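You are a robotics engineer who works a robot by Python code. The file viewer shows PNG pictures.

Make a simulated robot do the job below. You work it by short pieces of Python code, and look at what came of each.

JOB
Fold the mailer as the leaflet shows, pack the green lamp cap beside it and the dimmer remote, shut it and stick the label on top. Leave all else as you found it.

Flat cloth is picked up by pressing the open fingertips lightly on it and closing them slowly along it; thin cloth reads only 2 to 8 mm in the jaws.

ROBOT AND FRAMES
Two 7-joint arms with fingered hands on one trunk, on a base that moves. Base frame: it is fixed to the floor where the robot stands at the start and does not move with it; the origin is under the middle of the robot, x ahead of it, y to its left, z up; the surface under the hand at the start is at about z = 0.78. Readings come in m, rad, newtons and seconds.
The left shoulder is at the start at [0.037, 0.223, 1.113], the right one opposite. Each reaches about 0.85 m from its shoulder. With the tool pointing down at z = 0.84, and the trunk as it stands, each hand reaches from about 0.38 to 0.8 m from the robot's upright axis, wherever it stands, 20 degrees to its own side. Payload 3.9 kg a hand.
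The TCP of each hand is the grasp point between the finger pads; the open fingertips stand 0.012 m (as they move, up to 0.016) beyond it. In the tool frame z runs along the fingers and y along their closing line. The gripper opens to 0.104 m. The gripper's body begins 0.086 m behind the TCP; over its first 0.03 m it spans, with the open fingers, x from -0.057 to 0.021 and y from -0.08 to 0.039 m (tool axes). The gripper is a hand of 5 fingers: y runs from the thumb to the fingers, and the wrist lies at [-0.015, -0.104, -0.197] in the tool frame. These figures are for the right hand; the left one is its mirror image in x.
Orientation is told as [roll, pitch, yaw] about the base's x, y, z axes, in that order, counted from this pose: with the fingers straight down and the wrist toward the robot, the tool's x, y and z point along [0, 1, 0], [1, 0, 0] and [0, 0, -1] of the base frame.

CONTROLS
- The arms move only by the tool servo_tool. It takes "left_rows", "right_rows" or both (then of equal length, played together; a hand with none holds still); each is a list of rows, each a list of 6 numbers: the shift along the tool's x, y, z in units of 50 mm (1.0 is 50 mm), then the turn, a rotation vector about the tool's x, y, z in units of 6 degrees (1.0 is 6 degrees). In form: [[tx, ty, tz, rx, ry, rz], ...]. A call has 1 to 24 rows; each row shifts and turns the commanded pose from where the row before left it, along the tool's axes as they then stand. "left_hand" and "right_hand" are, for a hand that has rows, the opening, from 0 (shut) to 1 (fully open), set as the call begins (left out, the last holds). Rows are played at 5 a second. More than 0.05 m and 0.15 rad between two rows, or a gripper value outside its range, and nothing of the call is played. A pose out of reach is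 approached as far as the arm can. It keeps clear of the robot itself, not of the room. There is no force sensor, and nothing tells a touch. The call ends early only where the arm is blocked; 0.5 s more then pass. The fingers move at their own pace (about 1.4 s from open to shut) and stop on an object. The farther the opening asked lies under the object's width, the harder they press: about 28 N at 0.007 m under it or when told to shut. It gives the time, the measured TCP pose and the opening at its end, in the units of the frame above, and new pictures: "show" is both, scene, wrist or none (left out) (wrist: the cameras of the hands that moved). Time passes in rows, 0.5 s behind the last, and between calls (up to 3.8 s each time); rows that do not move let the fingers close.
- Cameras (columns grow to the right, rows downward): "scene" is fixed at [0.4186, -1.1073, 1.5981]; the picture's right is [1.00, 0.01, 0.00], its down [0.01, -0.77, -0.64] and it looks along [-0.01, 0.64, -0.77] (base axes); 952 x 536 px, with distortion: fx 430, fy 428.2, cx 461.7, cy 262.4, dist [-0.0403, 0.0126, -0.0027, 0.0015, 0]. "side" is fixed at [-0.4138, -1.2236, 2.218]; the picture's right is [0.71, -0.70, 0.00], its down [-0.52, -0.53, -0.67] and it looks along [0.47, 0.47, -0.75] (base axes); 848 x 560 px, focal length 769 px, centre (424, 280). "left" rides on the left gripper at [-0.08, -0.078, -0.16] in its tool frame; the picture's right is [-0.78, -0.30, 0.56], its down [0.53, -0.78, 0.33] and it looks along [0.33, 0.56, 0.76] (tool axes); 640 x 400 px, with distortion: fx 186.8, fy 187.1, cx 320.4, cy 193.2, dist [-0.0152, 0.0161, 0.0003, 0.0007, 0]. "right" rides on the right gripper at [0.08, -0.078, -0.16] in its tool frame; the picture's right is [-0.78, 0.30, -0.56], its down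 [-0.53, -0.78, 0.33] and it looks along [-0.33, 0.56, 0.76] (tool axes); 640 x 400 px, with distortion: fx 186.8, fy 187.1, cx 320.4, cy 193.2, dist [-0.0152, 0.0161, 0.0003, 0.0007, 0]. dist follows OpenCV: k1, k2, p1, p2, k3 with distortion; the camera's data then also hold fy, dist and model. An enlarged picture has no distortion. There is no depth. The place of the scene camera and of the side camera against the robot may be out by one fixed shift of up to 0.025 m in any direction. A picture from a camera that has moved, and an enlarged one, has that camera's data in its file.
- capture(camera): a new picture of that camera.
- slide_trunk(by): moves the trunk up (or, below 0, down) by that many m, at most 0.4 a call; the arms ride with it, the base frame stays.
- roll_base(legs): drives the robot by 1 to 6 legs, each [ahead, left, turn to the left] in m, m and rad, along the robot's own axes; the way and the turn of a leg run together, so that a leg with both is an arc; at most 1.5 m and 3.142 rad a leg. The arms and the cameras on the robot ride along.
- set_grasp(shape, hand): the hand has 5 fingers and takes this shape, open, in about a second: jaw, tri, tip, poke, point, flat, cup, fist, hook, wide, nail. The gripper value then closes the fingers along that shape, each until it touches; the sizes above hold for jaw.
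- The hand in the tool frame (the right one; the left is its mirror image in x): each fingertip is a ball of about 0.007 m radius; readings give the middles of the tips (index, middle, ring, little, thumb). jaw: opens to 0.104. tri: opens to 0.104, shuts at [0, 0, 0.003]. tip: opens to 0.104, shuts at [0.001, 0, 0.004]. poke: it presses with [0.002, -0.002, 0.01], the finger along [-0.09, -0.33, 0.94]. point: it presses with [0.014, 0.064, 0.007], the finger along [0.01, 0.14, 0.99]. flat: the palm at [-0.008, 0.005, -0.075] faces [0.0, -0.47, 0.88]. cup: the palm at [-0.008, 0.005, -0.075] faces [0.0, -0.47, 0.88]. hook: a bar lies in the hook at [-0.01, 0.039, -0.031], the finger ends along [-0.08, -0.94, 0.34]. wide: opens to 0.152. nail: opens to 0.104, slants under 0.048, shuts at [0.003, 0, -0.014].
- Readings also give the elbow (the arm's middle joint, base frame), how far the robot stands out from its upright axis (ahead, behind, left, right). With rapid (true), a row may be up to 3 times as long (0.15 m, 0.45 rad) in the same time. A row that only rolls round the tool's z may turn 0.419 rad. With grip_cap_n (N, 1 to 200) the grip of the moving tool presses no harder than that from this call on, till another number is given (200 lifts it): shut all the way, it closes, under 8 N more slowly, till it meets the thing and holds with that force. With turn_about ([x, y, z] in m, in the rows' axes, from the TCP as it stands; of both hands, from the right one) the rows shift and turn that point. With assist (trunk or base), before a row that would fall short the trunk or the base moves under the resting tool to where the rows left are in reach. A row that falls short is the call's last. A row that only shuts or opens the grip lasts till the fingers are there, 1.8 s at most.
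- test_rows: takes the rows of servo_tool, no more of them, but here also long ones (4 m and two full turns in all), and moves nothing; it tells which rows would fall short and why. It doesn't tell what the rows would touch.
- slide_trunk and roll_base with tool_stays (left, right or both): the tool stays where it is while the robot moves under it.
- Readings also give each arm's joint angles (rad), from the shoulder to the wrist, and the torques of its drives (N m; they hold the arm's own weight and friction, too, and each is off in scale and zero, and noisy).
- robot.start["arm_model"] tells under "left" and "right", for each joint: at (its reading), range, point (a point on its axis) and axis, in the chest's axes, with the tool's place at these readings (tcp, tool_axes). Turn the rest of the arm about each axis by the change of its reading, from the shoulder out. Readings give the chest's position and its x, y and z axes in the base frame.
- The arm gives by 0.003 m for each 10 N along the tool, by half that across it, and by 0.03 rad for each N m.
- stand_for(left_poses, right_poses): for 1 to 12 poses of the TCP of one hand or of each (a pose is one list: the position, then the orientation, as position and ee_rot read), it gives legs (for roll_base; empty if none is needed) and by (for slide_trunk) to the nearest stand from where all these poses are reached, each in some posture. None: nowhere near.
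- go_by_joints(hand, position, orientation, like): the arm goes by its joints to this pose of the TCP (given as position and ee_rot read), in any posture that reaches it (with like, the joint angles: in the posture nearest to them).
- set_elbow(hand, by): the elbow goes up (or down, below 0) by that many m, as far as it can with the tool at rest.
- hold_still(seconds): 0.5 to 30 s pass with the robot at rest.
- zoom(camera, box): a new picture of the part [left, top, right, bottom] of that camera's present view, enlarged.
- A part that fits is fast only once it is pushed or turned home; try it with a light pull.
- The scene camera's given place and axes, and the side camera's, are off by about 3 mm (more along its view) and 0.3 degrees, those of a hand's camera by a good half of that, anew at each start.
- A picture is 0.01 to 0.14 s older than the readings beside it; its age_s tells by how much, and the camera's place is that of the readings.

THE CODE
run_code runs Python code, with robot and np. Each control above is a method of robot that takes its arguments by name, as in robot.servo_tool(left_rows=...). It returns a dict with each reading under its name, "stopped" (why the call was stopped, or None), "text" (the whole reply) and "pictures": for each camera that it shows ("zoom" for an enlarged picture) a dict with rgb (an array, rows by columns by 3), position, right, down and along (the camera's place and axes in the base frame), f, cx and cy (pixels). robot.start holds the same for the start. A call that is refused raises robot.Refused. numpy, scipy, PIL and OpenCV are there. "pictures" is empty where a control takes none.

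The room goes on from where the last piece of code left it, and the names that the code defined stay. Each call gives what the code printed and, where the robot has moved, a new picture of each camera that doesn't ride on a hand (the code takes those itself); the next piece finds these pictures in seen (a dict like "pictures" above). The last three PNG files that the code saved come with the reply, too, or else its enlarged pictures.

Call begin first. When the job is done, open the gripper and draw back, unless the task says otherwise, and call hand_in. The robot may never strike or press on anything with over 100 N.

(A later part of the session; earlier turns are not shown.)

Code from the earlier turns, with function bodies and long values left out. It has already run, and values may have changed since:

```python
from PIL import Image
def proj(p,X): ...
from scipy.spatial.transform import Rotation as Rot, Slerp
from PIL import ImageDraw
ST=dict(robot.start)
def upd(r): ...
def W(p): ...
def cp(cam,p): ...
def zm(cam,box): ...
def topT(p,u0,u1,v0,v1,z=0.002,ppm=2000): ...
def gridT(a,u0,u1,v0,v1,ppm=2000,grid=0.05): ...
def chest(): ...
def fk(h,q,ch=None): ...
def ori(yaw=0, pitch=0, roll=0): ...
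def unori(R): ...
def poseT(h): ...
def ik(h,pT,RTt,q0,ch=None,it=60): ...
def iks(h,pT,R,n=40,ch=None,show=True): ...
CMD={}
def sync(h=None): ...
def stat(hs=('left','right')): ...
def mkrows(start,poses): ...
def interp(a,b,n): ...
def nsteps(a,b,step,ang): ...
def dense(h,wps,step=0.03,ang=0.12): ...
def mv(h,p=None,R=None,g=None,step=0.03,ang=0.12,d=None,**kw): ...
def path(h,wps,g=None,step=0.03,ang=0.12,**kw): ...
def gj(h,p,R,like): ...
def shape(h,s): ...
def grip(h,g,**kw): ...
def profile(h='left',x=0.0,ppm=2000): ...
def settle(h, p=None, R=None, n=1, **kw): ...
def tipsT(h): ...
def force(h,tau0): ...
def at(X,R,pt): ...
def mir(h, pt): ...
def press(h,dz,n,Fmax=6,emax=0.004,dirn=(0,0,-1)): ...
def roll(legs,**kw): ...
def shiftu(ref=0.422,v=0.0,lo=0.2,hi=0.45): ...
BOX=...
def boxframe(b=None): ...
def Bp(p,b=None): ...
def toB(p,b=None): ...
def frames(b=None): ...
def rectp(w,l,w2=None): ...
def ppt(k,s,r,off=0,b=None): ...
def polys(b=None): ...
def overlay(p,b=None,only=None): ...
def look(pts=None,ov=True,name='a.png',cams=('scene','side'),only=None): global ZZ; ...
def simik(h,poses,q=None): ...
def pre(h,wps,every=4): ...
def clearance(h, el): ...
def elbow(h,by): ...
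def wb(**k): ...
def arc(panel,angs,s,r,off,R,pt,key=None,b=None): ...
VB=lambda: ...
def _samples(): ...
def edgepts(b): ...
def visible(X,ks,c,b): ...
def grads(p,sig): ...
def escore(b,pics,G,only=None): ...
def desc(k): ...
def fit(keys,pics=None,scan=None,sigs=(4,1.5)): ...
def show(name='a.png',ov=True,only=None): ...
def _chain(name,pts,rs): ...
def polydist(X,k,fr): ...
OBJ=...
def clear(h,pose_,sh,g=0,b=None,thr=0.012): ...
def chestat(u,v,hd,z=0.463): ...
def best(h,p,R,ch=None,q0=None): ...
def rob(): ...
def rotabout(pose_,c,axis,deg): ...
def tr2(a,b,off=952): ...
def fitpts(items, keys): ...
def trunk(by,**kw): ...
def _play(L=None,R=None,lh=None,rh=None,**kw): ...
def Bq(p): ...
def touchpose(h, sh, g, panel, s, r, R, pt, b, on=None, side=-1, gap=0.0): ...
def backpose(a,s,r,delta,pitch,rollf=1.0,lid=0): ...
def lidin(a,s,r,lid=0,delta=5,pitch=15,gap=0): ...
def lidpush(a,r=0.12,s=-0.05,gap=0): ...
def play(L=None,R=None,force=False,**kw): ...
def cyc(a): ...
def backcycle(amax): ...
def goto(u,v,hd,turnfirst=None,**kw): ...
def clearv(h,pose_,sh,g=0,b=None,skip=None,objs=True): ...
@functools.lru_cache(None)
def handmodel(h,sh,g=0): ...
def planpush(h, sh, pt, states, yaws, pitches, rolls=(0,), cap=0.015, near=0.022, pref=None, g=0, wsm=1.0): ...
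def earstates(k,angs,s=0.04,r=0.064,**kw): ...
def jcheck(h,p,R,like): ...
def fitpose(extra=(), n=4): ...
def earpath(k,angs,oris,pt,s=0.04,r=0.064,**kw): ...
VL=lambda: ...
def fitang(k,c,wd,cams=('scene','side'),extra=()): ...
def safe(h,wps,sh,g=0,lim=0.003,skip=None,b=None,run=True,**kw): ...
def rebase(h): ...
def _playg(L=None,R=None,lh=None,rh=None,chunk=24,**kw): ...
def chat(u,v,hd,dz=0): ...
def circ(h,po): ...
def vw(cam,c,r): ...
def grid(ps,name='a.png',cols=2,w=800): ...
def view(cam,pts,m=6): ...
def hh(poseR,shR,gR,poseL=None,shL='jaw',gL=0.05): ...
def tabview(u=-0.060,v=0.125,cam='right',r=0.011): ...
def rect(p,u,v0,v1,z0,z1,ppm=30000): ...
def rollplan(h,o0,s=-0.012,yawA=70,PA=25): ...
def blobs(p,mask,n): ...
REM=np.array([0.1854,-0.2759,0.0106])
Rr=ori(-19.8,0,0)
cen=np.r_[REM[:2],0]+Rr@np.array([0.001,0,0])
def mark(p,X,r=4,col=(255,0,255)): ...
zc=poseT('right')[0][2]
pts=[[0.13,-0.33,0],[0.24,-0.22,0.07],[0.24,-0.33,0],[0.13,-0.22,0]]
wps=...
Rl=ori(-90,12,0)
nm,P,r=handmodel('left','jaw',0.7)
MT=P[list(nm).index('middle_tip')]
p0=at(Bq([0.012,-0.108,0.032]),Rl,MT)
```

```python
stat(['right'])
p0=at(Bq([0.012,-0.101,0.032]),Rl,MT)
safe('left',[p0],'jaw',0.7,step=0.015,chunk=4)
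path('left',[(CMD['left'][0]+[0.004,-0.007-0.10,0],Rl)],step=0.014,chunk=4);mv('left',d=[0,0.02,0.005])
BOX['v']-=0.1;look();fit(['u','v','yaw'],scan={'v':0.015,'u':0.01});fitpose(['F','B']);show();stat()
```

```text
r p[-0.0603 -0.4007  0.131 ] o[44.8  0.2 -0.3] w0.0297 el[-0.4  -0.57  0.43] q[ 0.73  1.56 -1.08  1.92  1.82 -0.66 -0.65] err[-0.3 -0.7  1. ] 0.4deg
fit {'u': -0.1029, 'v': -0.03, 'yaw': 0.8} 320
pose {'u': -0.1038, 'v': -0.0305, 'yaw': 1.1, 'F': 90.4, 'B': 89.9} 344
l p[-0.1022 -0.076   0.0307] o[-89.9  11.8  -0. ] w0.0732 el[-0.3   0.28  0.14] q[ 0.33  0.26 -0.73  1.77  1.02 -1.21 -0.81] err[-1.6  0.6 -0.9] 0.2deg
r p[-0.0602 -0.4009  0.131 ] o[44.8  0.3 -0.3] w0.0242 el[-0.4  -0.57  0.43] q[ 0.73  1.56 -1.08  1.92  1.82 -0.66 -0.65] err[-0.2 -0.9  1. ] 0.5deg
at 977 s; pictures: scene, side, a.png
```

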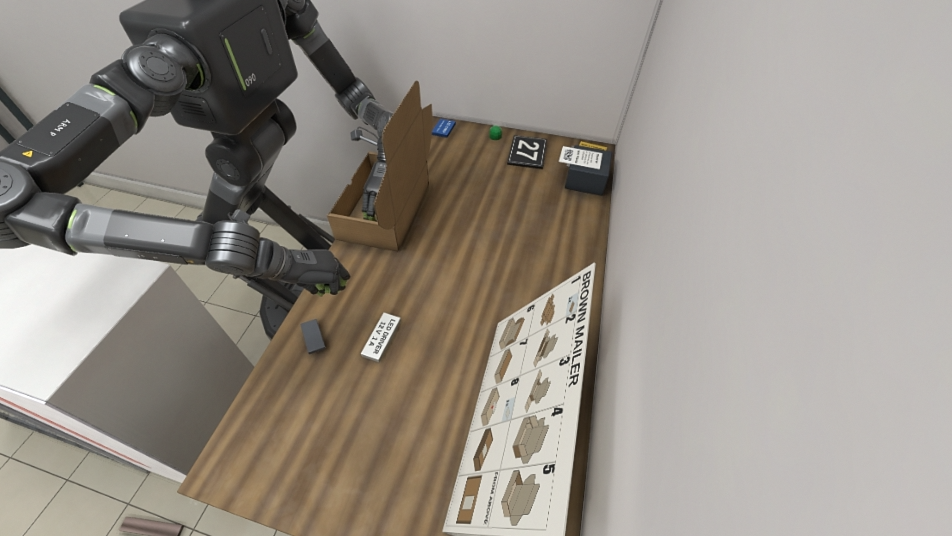

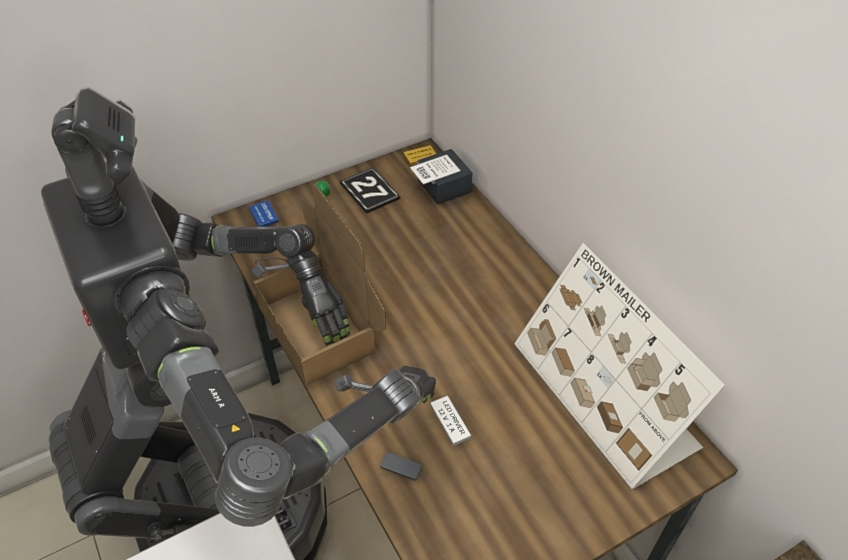

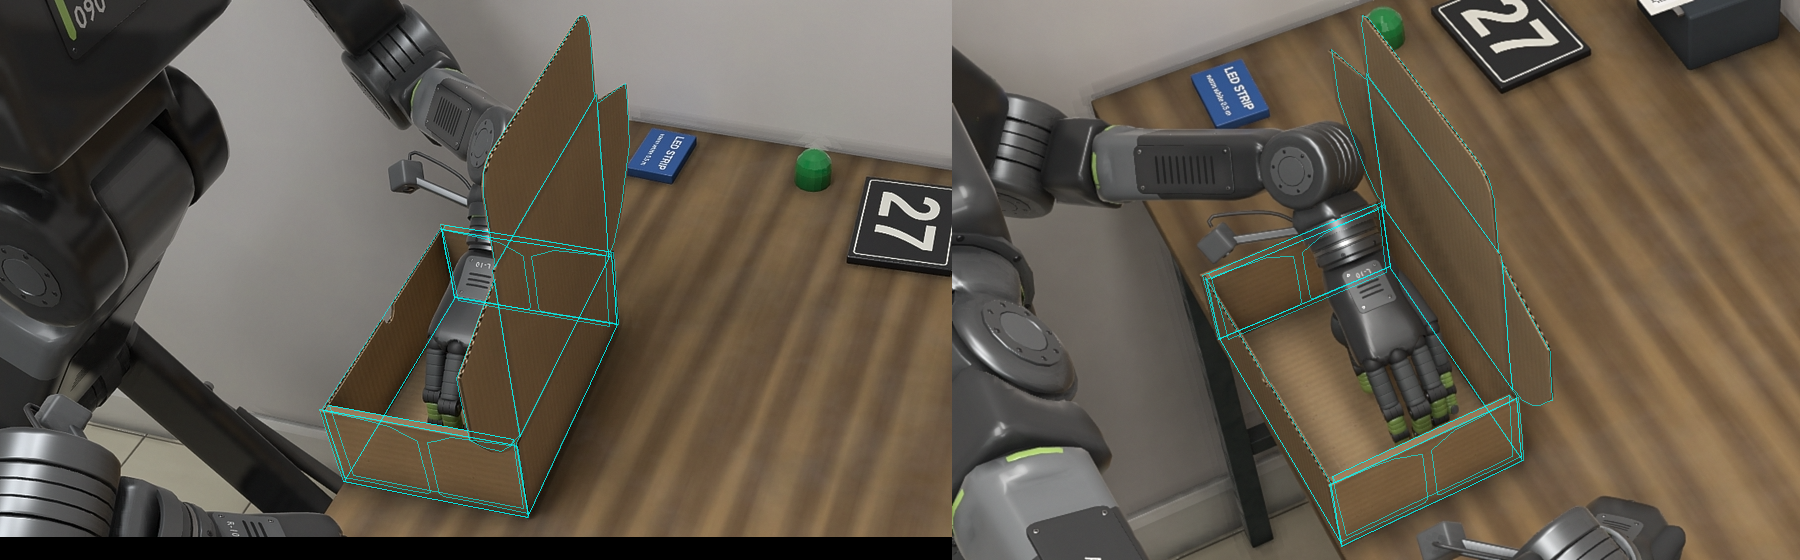

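```python
pts=[[-0.16,-0.5,0],[0.08,-0.33,0.02],[0.08,-0.5,0],[-0.16,-0.33,0]]
zs=view('scene',pts,m=0);zd=view('side',pts,m=0)
a=gridT(topT(zs,-0.16,0.08,-0.5,-0.32,0.0105,4000),-0.16,0.08,-0.5,-0.32,4000,0.02)
a0=gridT(topT(cp('scene',robot.start['pictures']['scene']),-0.16,0.08,-0.5,-0.32,0.0105,4000),-0.16,0.08,-0.5,-0.32,4000,0.02)
b=gridT(topT(zd,-0.16,0.08,-0.5,-0.32,0.0105,4000),-0.16,0.08,-0.5,-0.32,4000,0.02)
grid([np.array(a),np.array(b),np.array(a0)],cols=3,w=640)
print(np.array(ST['right_fingertips']).round(4))
```

```text
[[ 0.0082  0.0121  0.0021]
 [-0.0089  0.0153  0.0021]
 [-0.0245 -0.0036 -0.0661]
 [-0.0371 -0.0056 -0.07  ]
 [ 0.0009 -0.0071 -0.0006]]
at 977 s; pictures: a.png
```

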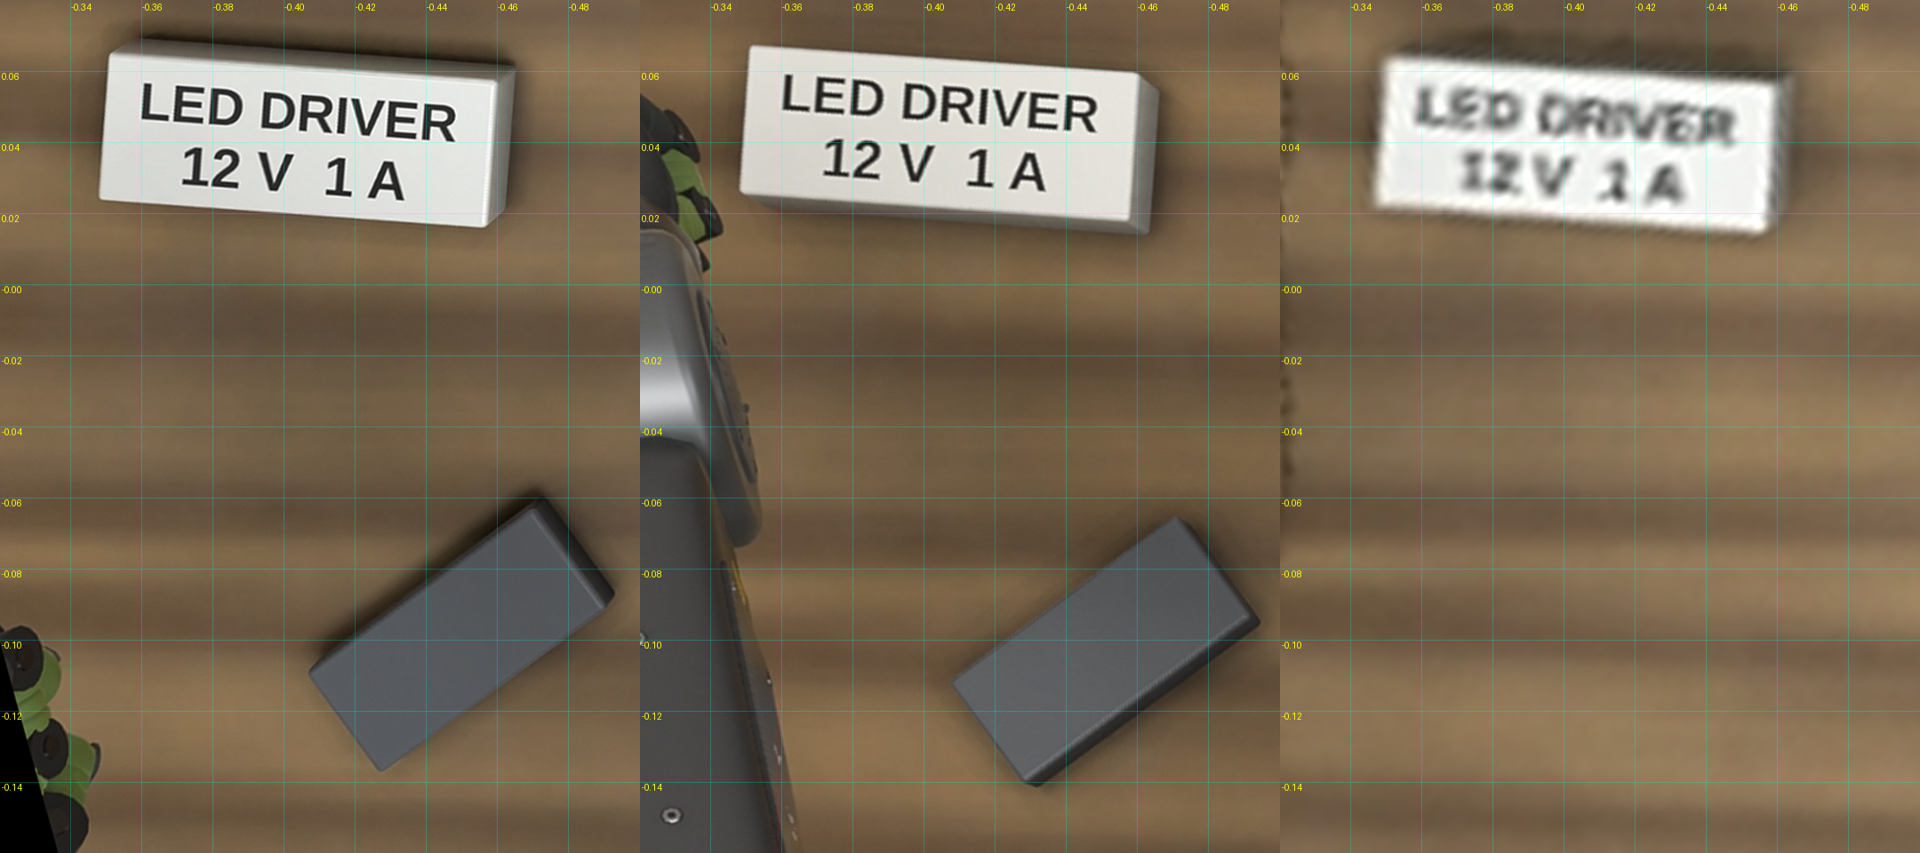

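```python
REM=np.array([-0.101,-0.449,0.0106]);OBJ['remote']=(-0.14,-0.06,-0.495,-0.405,0.012)
grip('right',0.55,grip_cap_n=200);elbow('right',-0.06)
capz=view('scene',[[0.09,0.38,0],[0.14,0.42,0.05]],m=0);capz2=view('side',[[0.09,0.38,0],[0.14,0.42,0.05]],m=0)
def ring(p,c,r,z):
    t=np.linspace(0,2*np.pi,40);return [tuple(x) for x in proj(p,W(np.c_[c[0]+r*np.cos(t),c[1]+r*np.sin(t),np.full(40,z)]))]
def capov(p,c,r=0.02):
    im=Image.fromarray(p['rgb']);d=ImageDraw.Draw(im)
    for z_,r_ in((0,r),(0.02,r),(0.045,0.005)): d.line(ring(p,c,r_,z_),fill=(0,255,255))
    return np.array(im)
grid([capov(capz,(0.113,0.40)),capov(capz2,(0.113,0.40))],w=900)
CAP=np.array([0.113,0.40]);Rc=ori(8,0,15)
wps=[(Bq([-0.01,0.0,0.135]),ori(-90,0,0)),(np.array([-0.09,0.22,0.135]),ori(-55,0,5)),(np.array([-0.03,0.33,0.12]),ori(-15,0,12)),(np.r_[CAP-[0.0,0.015],0.09],Rc),(np.r_[CAP,0.016],Rc)]
pre('left',wps,every=3);print(clear('left',wps[-1],'jaw',0.65,thr=0.04))
```

```text
None
r p[-0.0613 -0.4004  0.1296] o[44.8  0.2 -0.3] w0.0555 el[-0.41 -0.57  0.38] q[-0.23  1.4   0.01  1.92  1.68 -0.84 -0.59] err[-1.3 -0.4 -0.4] 0.4deg
0 [ 0.38  0.27 -0.73  1.86  0.99 -1.31 -0.71] e0.000 el [-0.29  0.28  0.15] wr [-0.09  0.07  0.24]
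3 [ 0.54  0.29 -0.72  2.05  1.01 -1.61 -0.45] e0.000 el [-0.25  0.28  0.17] wr [-0.1   0.07  0.33]
6 [ 0.41  0.49 -0.55  2.2   1.02 -1.57 -0.4 ] e0.000 el [-0.29  0.35  0.17] wr [-0.12  0.16  0.33]
9 [ 0.24  0.69 -0.32  2.27  1.06 -1.48 -0.38] e0.000 el [-0.34  0.41  0.19] wr [-0.14  0.23  0.33]
12 [ 0.03  0.83 -0.05  2.27  1.11 -1.37 -0.38] e0.000 el [-0.39  0.45  0.22] wr [-0.15  0.3   0.33]
15 [-0.03  0.81  0.03  2.24  0.87 -1.34 -0.17] e0.000 el [-0.41  0.44  0.21] wr [-0.15  0.32  0.33]
18 [ 0.    0.76  0.04  2.16  0.6  -1.38  0.04] e0.000 el [-0.4   0.43  0.2 ] wr [-0.14  0.33  0.32]
21 [ 0.25  0.66 -0.1   1.89  0.41 -1.39  0.12] e0.000 el [-0.34  0.4   0.19] wr [-0.06  0.33  0.3 ]
24 [ 0.48  0.55 -0.2   1.55  0.22 -1.35  0.2 ] e0.000 el [-0.27  0.37  0.2 ] wr [0.01 0.33 0.28]
27 [ 0.42  0.53 -0.21  1.39  0.19 -1.13  0.2 ] e0.000 el [-0.29  0.36  0.18] wr [0.01 0.35 0.21]
table/index_tip:4 cap/thumb:5 plate/middle:6 wallL/little_tip:20
at 981 s; pictures: scene, side, a.png
```

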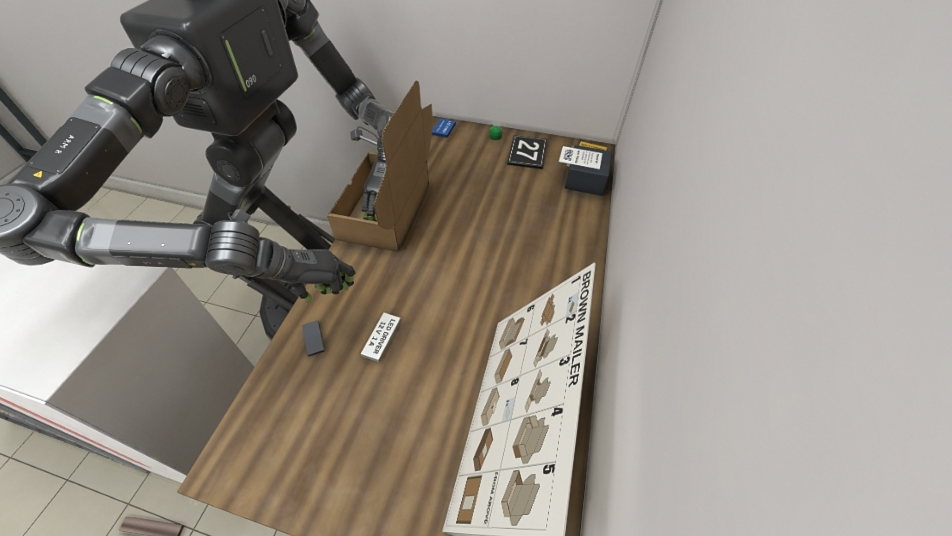

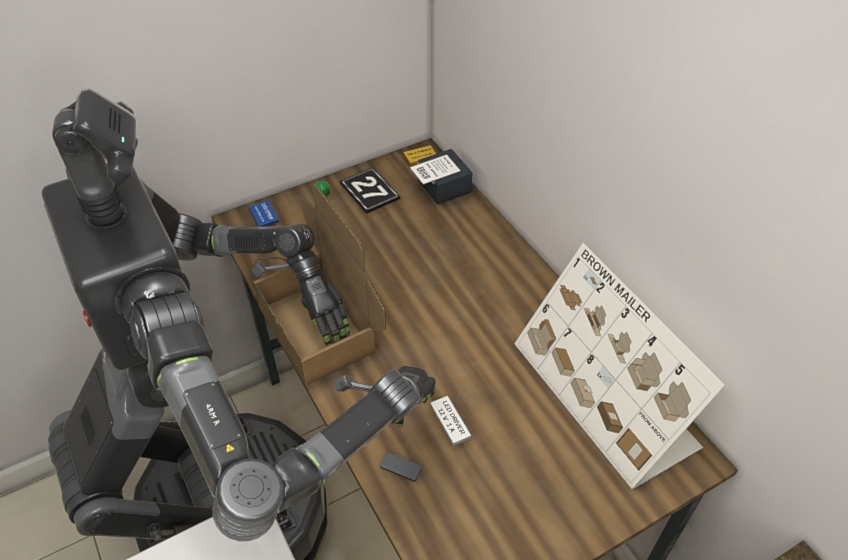

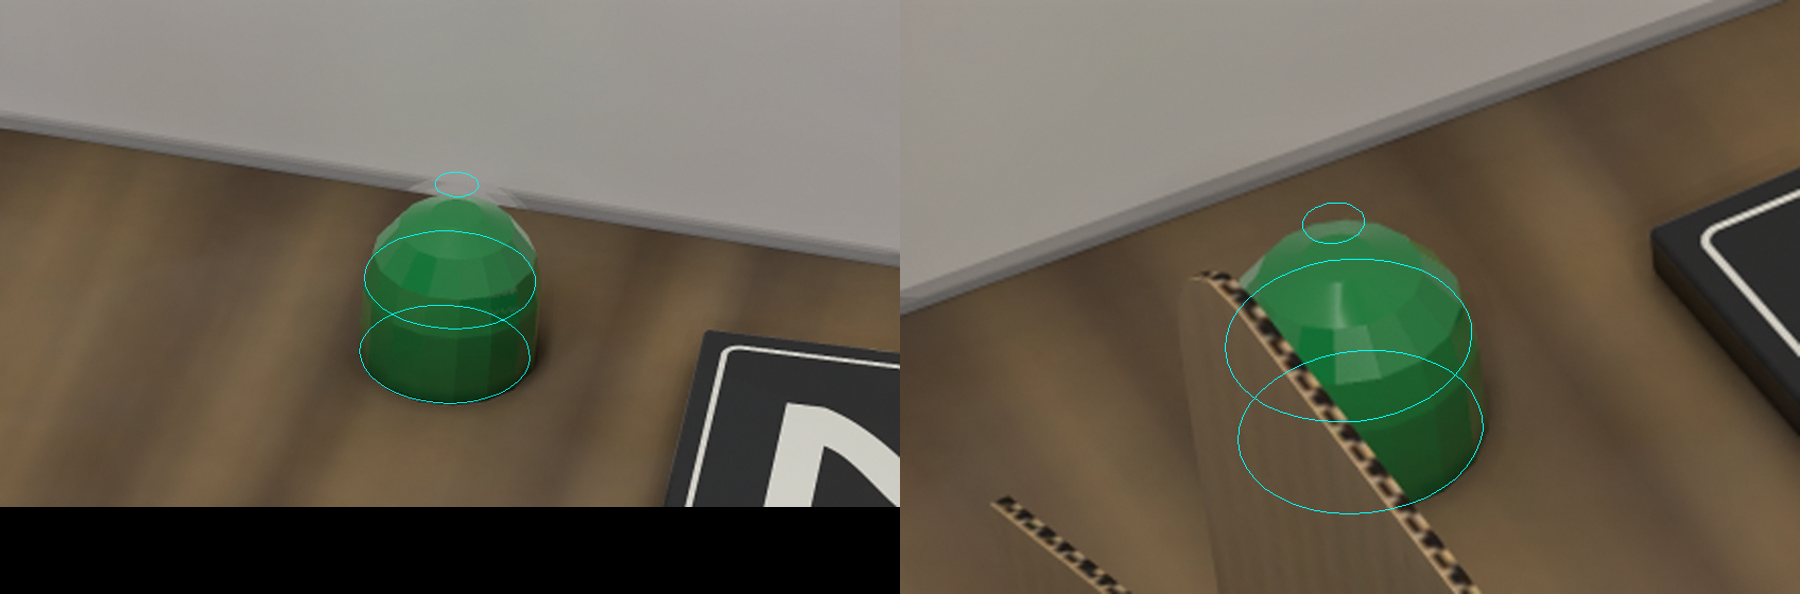

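```python
CAP=np.array([0.114,0.40]);Rc=ori(8,0,12)
safe('left',wps[:2],'jaw',0.7,chunk=3)
shape('left','tri');grip('left',0.6)
safe('left',[wps[2],(np.r_[CAP-[0.0,0.012],0.09],Rc)],'jaw',0.6,chunk=3)
rebase('left');print(np.array(ST['left_fingertips']).round(4))
mv('left',np.r_[CAP-[0,0.002],0.058],Rc,step=0.015);stat(['left'])
pts=[[0.06,0.34,0],[0.19,0.47,0.09],[0.19,0.34,0],[0.06,0.47,0]]
grid([capov(view(c,pts,m=0),CAP) for c in('scene','left')],w=900)
```

```text
[19. 21. 23. 26. 28. 30. 35. 35. 33. 29. 25. 21. 17. 14. 10.  7.  4.  1. 14.]
dL/little:1
Traceback (most recent call last):
  File "code172", line 3, in <module>
    safe('left',wps[:2],'jaw',0.7,chunk=3)
    ~~~~^^^^^^^^^^^^^^^^^^^^^^^^^^^^^^^^^^
  File "code88", line 6, in safe
    i=int(np.argmin(np.where(ok,9,cl)));print(np.round(cl*1000));print(clear(h,dense(h,wps,0.02,0.1)[i],sh,g,b));raise RuntimeError('path not clear')
                                                                                                                 ^^^^^^^^^^^^^^^^^^^^^^^^^^^^^^^^^^^^
RuntimeError: path not clear
at 981 s; pictures: none, as the robot has not moved
```

```python
LP=[(Bq([-0.015,0.0,0.135]),ori(-90,0,0)),(np.array([-0.115,0.17,0.135]),ori(-80,0,0)),(np.array([-0.09,0.27,0.13]),ori(-50,0,6)),(np.array([-0.02,0.34,0.11]),ori(-12,0,12)),(np.r_[CAP-[0.0,0.012],0.085],Rc)]
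safe('left',LP[:3],'jaw',0.7,chunk=3,lim=0.012)
shape('left','tri');grip('left',0.6)
safe('left',LP[3:],'jaw',0.6,chunk=3,lim=0.005)
rebase('left');print(np.array(ST['left_fingertips']).round(4))
mv('left',np.r_[CAP-[0,0.002],0.058],Rc,step=0.015);stat(['left'])
pts=[[0.06,0.34,0],[0.19,0.47,0.09],[0.19,0.34,0],[0.06,0.47,0]]
grid([capov(view(c,pts,m=0),CAP) for c in('scene','left')],w=900)
```

```text
rebase left [ 0.2 -0.9 -2.5] [-0.18  0.15  0.17]
[[-0.0085  0.0381  0.0035]
 [ 0.0091  0.0375  0.0041]
 [ 0.025  -0.0069 -0.0556]
 [ 0.0358 -0.0079 -0.0618]
 [-0.0001 -0.039   0.0036]]
l p[0.1124 0.3997 0.0584] o[ 7.8 -0.1 12. ] w0.0605 el[-0.27  0.31  0.17] q[ 0.43  0.32  0.13  1.47  0.09 -1.27 -0.1 ] err[-1.6  1.7  0.4] 0.2deg
at 1000 s; pictures: scene, side, a.png
```

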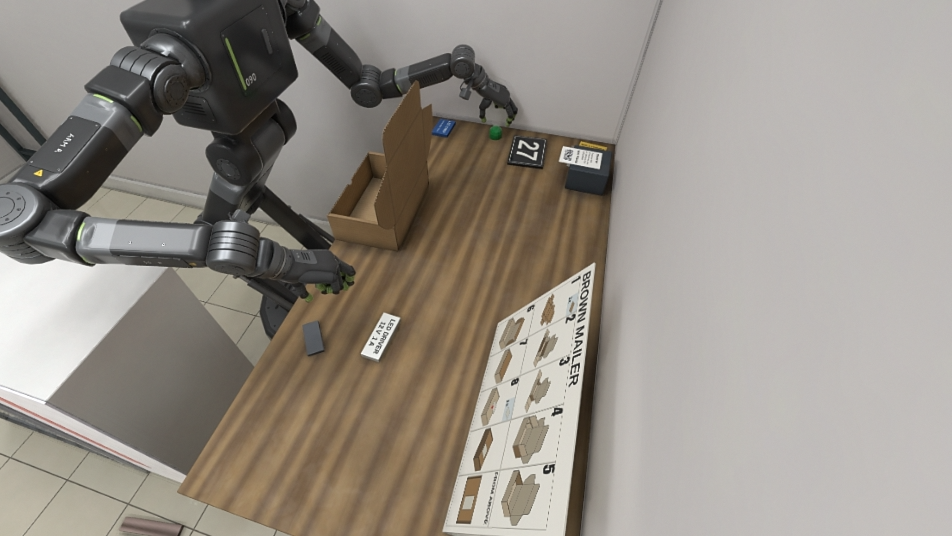

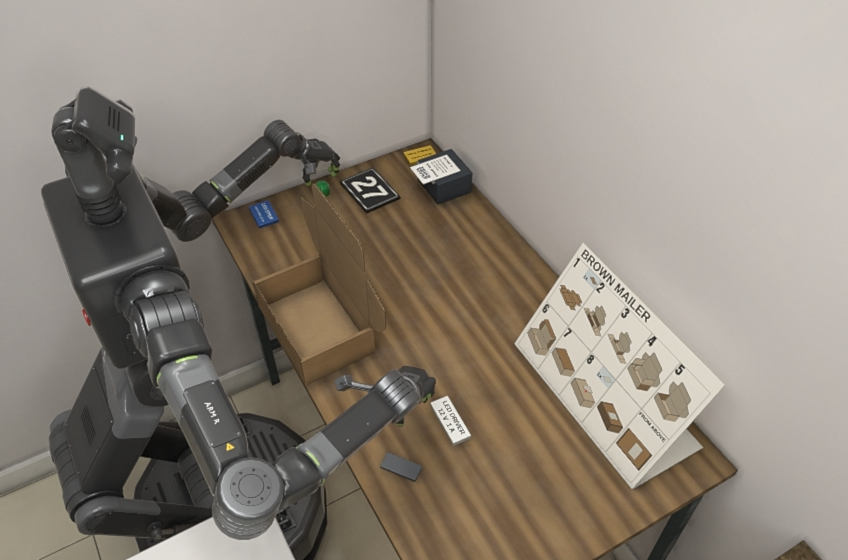

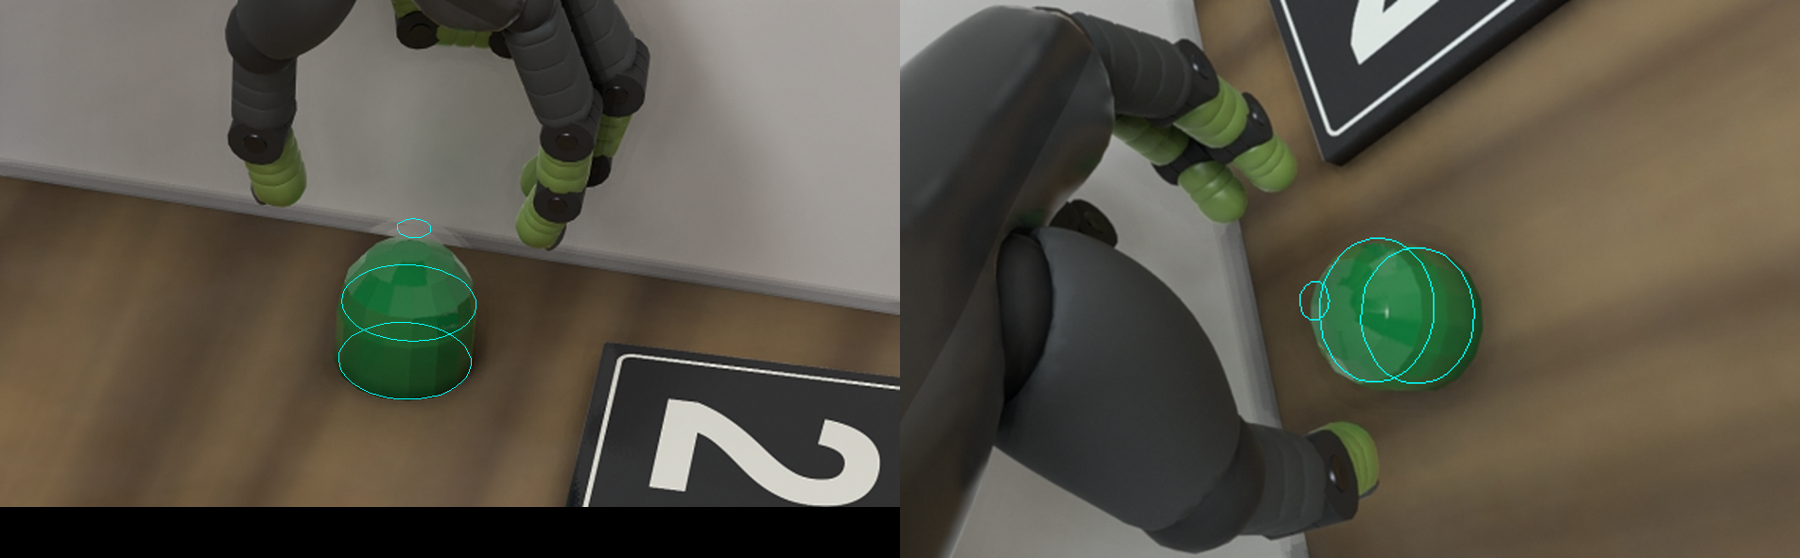

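```python
mv('left',np.r_[CAP+[0.0003,-0.0025],0.0125],Rc,step=0.01);print(tipsT('left').round(4))
mv('left',g=0,grip_cap_n=14);mv('left');print(ST['left_width'],np.array(ST['left_fingertips'])[[0,1,4]].round(4))
mv('left',d=[0,-0.003,0.012],step=0.006)
def tool_view(h,box=(215,110,395,250)): return zm(h,box)
a=view('left',poseT('left')[0]+0.04*np.array([[1,0,0],[-1,0,0],[0,1,0],[0,-1,0],[0,0,1],[0,0,-0.5]]),m=0);s1=view('scene',pts,m=0)
upd(robot.hold_still(seconds=8));print(ST['left_width'],np.array(ST['left_fingertips'])[[0,1,4]].round(4))
b=view('left',poseT('left')[0]+0.04*np.array([[1,0,0],[-1,0,0],[0,1,0],[0,-1,0],[0,0,1],[0,0,-0.5]]),m=0);s2=view('scene',pts,m=0)
grid([a,b,s1,s2])
```

```text
[[0.1529 0.3977 0.0071]
 [0.1499 0.4148 0.0102]
 [0.1057 0.4119 0.072 ]
 [0.1035 0.4209 0.0803]
 [0.0754 0.3954 0.009 ]]
0.0355 [[-0.0092  0.0229  0.0041]
 [ 0.009   0.0238  0.0033]
 [-0.0003 -0.0277  0.0032]]
0.0355 [[-0.0092  0.0229  0.0041]
 [ 0.009   0.0238  0.0033]
 [-0.0004 -0.0264  0.0033]]
at 1013 s; pictures: scene, side, a.png
```

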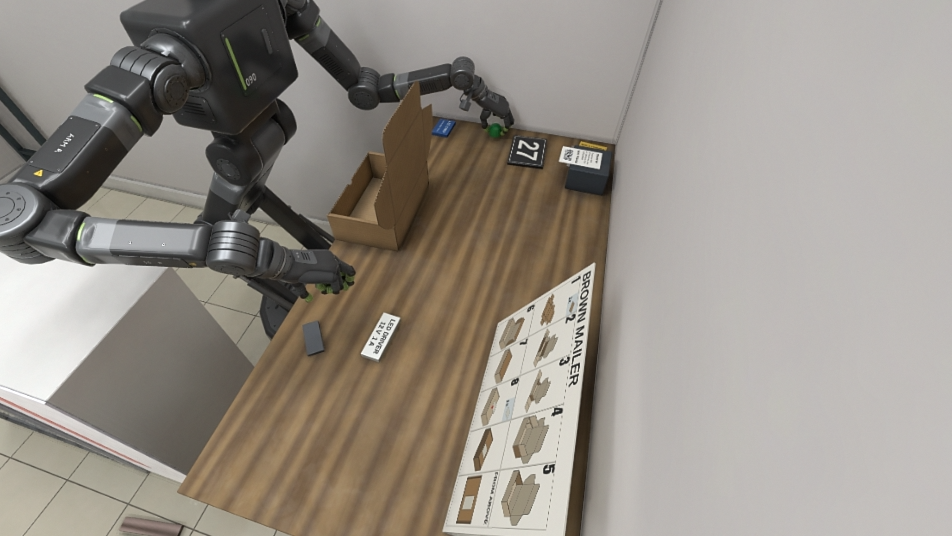

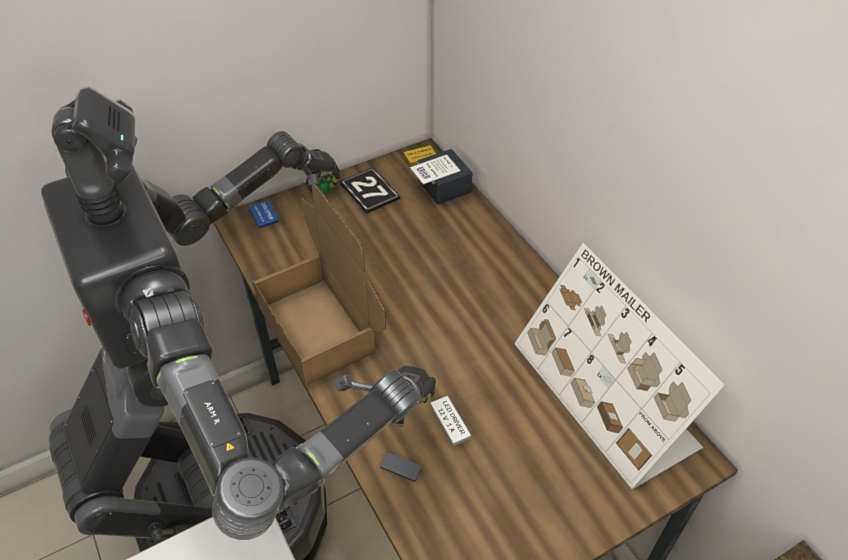

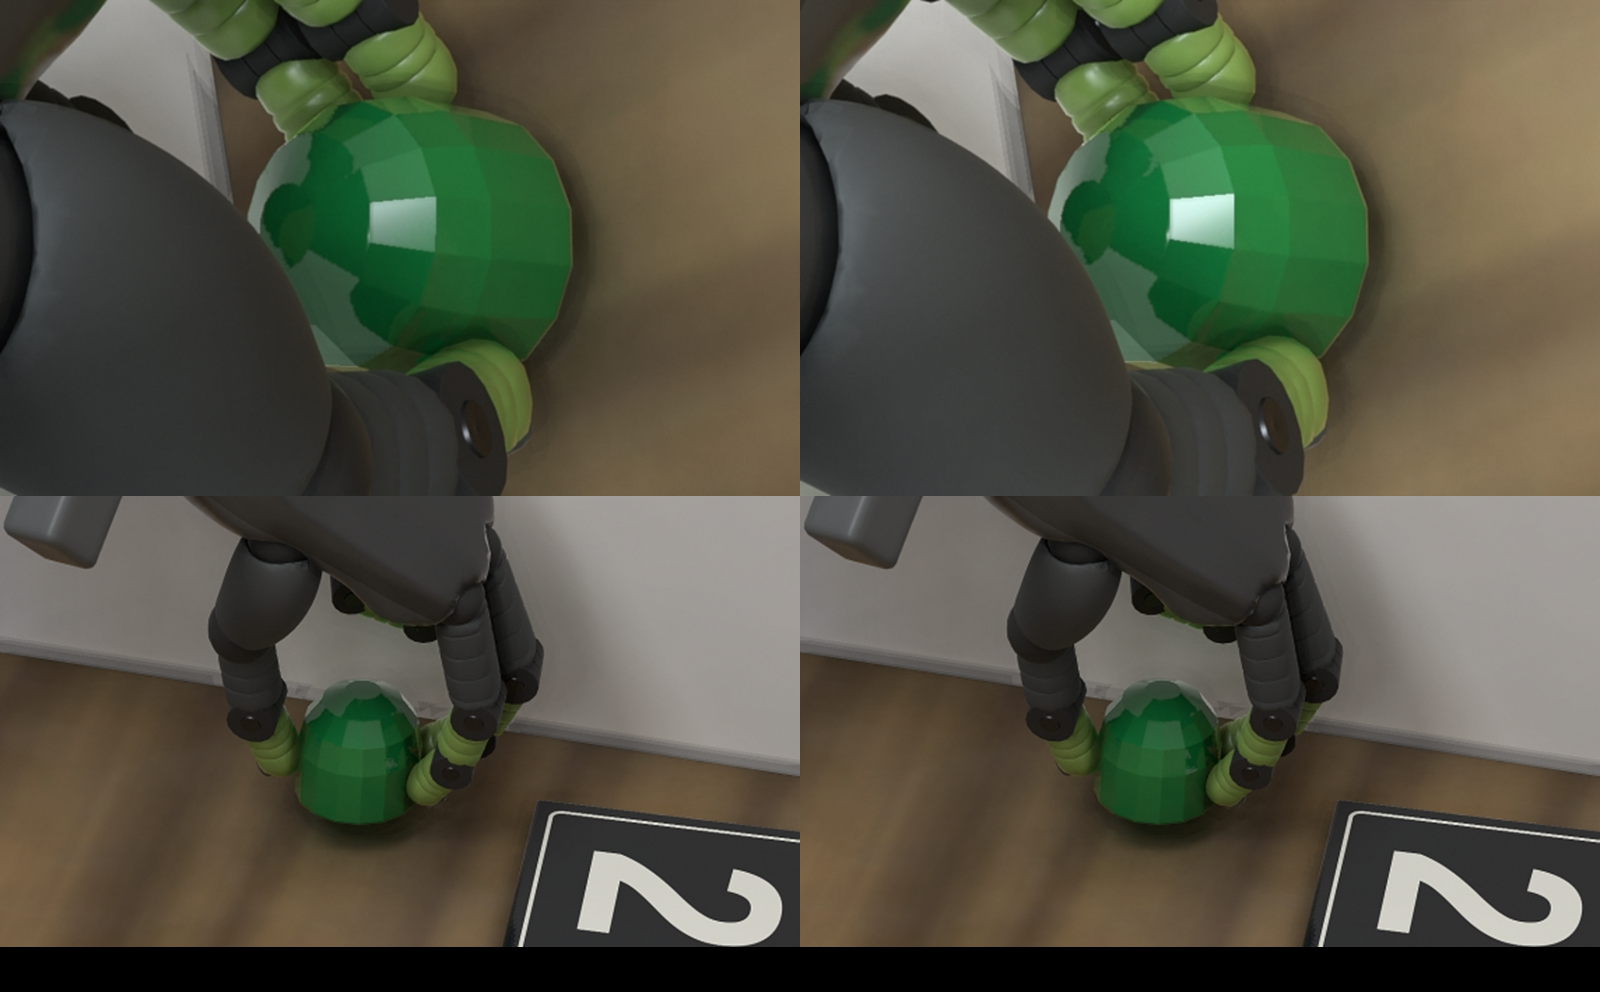

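```python
OBJ.pop('cap',None)
yb=BOX['yaw']
wps=[(np.array([0.1,0.38,0.06]),ori(5,0,12)),(np.array([-0.02,0.32,0.07]),ori(-15,0,12)),(np.array([-0.09,0.26,0.1]),ori(-50,0,12)),(np.array([-0.11,0.17,0.128]),ori(-80,0,12)),(Bq([0.0,0.045,0.128]),ori(-88,0,12)),(Bq([0.005,0.04,0.03]),ori(-88,0,12))]
safe('left',wps,'jaw',0.35,chunk=4,lim=0.008,step=0.025);print(ST['left_width'])
rebase('left');stat(['left'])
grid([view('left',poseT('left')[0]+0.05*np.array([[1,0,0],[-1,0,0],[0,1,0],[0,-1,0],[0,0,1],[0,0,-0.5]]),m=0),vw('side',[0,0.04,0.04],0.09)])
```

```text
0.0349
rebase left [-0.8  1.9 -0.3] [ 0.12 -0.2   0.08]
l p[-0.1015  0.0122  0.0303] o[-87.9  -0.1  12.2] w0.0349 el[-0.36  0.28  0.13] q[ 0.13  0.29 -0.54  2.02  0.7  -1.39 -0.91] err[-1.2  0.7  0.6] 0.0deg
at 1029 s; pictures: scene, side, a.png
```

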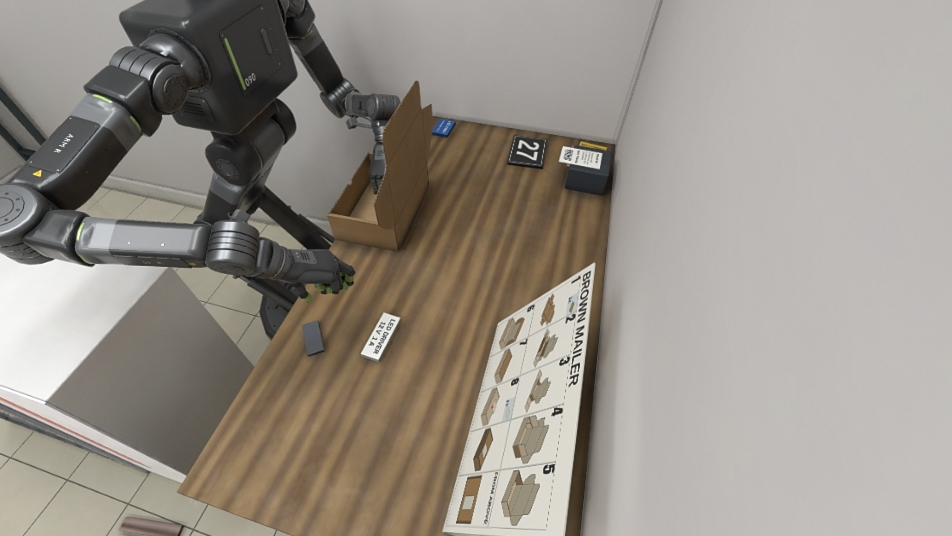

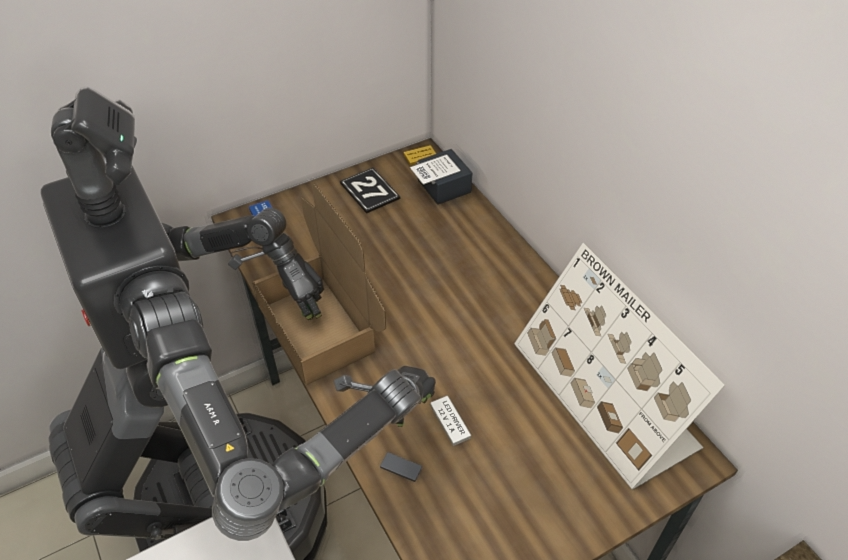

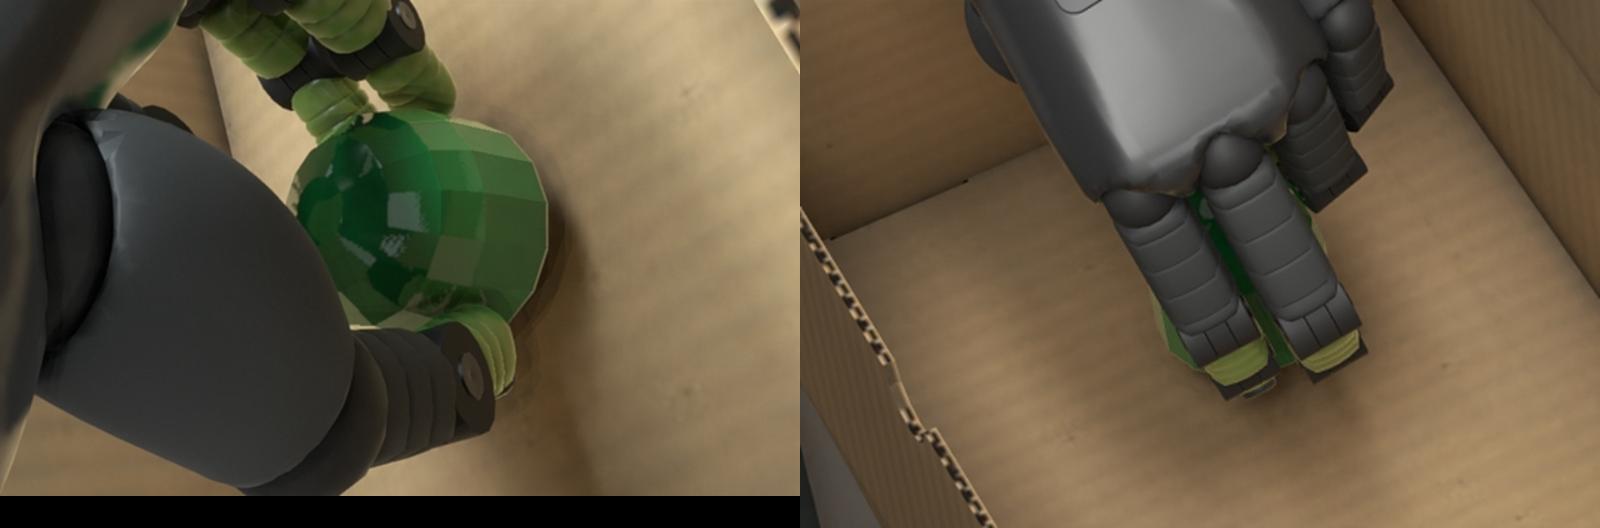

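```python
mv('left',Bq([0.005,0.04,0.018]),step=0.006)
press('left',0.0015,4,Fmax=2.0,emax=0.002)
mv('left',g=0.6);mv('left',grip_cap_n=200)
mv('left',d=[0,0,0.01],step=0.005)
safe('left',[(Bq([-0.005,0.04,0.135]),ori(-88,0,8)),(np.array([-0.125,0.17,0.15]),ori(-80,0,5))],'jaw',0.6,chunk=4,lim=0.004)
look();fitpose();show(ov=False);stat()
```

```text
[-99.6   9.6  16.5] [ 1.  -0.6  0.4] [-0.   0.3 -0.7] [11.2 17.  87.2 93.5 14. ] [0. 0. 0. 0. 0.]
[-99.6   9.6  15. ] [ 1.  -0.4  0.8] [-0.  -0.9 -1.1] [10.1 15.9 86.1 92.4 12.9] [0. 0. 0. 0. 0.]
[-99.6   9.6  13.5] [ 0.8 -0.6  2. ] [-1.4  0.5 -2.6] [ 9.8 15.6 85.8 92.1 12.6] [0. 0. 0. 0. 0.]
pose {'u': -0.1046, 'v': -0.03, 'yaw': 1.3} 389
l p[-0.1271  0.1689  0.1506] o[-80.5  -0.    5. ] w0.0629 el[-0.37  0.36  0.16] q[ 0.13  0.49  0.01  2.3   1.18 -1.81 -0.76] err[-2.1 -1.1  0.6] 0.5deg
r p[-0.0613 -0.3993  0.131 ] o[44.8  0.3 -0.3] w0.0555 el[-0.41 -0.56  0.38] q[-0.22  1.4  -0.    1.92  1.68 -0.83 -0.6 ] err[-1.3  0.7  1. ] 0.5deg
at 1038 s; pictures: scene, side, a.png
```

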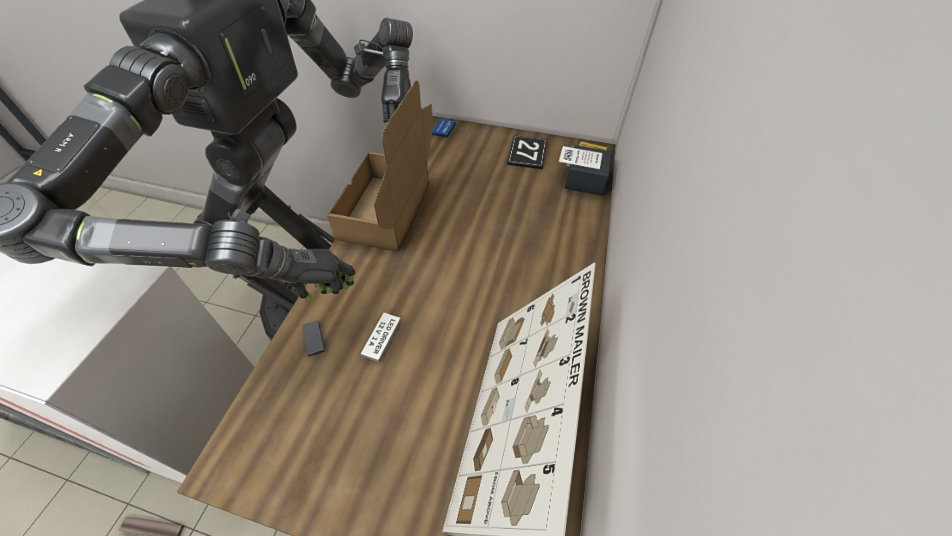

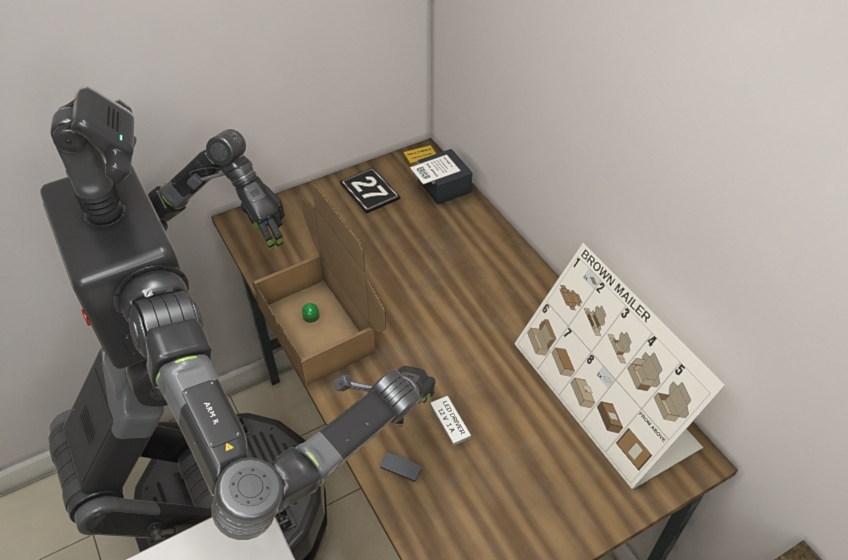

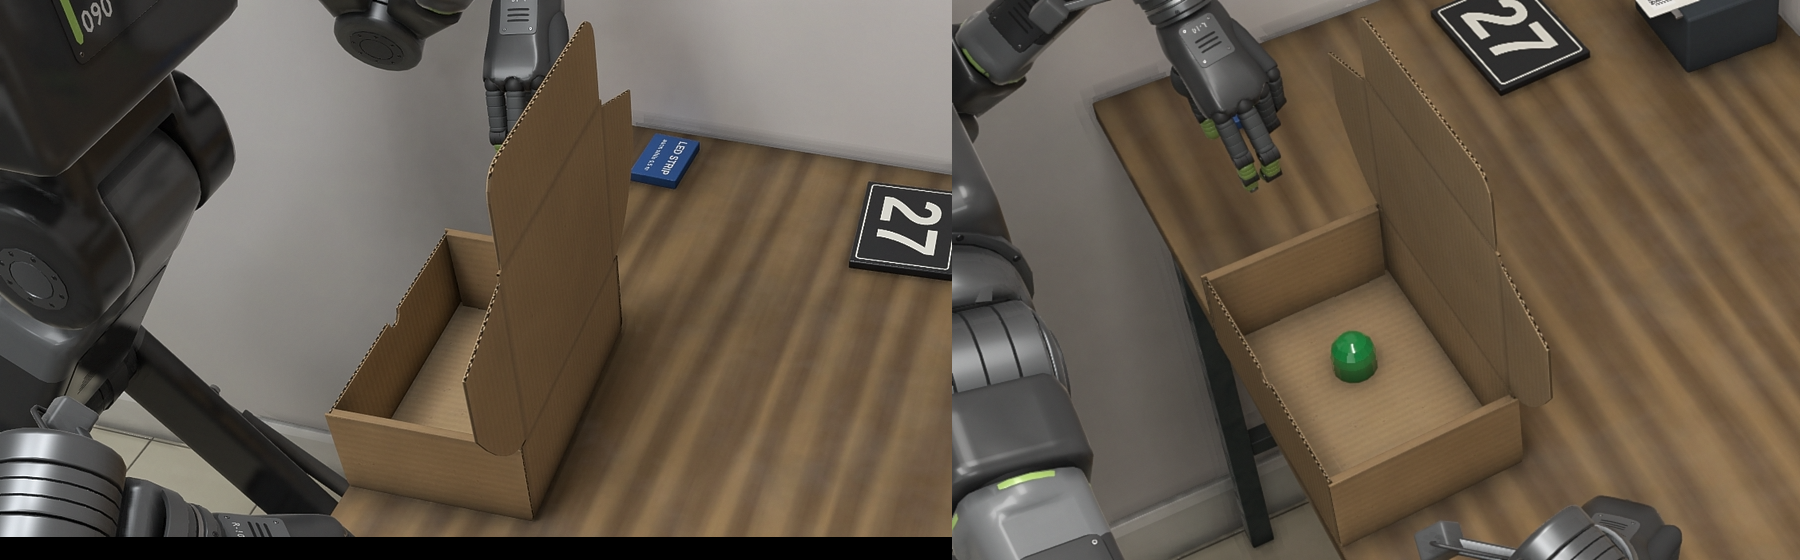

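```python
Rr=ori(36,0,0);cen=np.r_[REM[:2],0]+Rr@np.array([0.0005,0,0])
wps=[(cen+[0,0,0.06],Rr),(cen+[0,0,0.028],Rr)]
pre('right',wps+[(cen+[0,0,0.008],Rr)],every=2)
safe('right',wps[:1],'jaw',0.55,chunk=2);rebase('right');mv('right',*wps[1],step=0.012,chunk=2);stat(['right'])
pts=REM+0.055*np.array([[1,0,0],[-1,0,0],[0,1,0],[0,-1,0],[0,0,0.5]])
cs=REM+np.array([[a*0.017,b*0.039,0] for a in(-1,1) for b in(-1,1)])@Rot.from_euler('z',36,degrees=True).as_matrix().T
grid([mark(view(c,pts,m=0),np.vstack([cs,tipsT('right')[[0,1,4]]])) for c in('scene','right')])
```

```text
0 [-0.38  1.39  0.09  1.89  1.68 -0.78 -0.63] e0.000 el [-0.42 -0.56  0.38] wr [-0.14 -0.49  0.31]
2 [-0.57  1.29  0.25  1.86  1.62 -0.75 -0.66] e0.000 el [-0.45 -0.56  0.36] wr [-0.16 -0.51  0.27]
4 [-0.57  1.23  0.19  1.81  1.61 -0.7  -0.71] e0.000 el [-0.46 -0.55  0.34] wr [-0.18 -0.52  0.24]
6 [-0.44  1.18  0.03  1.73  1.59 -0.67 -0.77] e0.000 el [-0.46 -0.54  0.32] wr [-0.18 -0.52  0.21]
rebase right [-0.5  0.8 -0.7] [-0.17 -0.28 -0.32]
r p[-0.1021 -0.4495  0.0278] o[36.1 -0.2 -0.1] w0.0555 el[-0.46 -0.55  0.33] q[-0.48  1.19  0.1   1.77  1.57 -0.71 -0.73] err[-0.8 -0.9 -0.2] 0.2deg
at 1044 s; pictures: scene, side, a.png
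```

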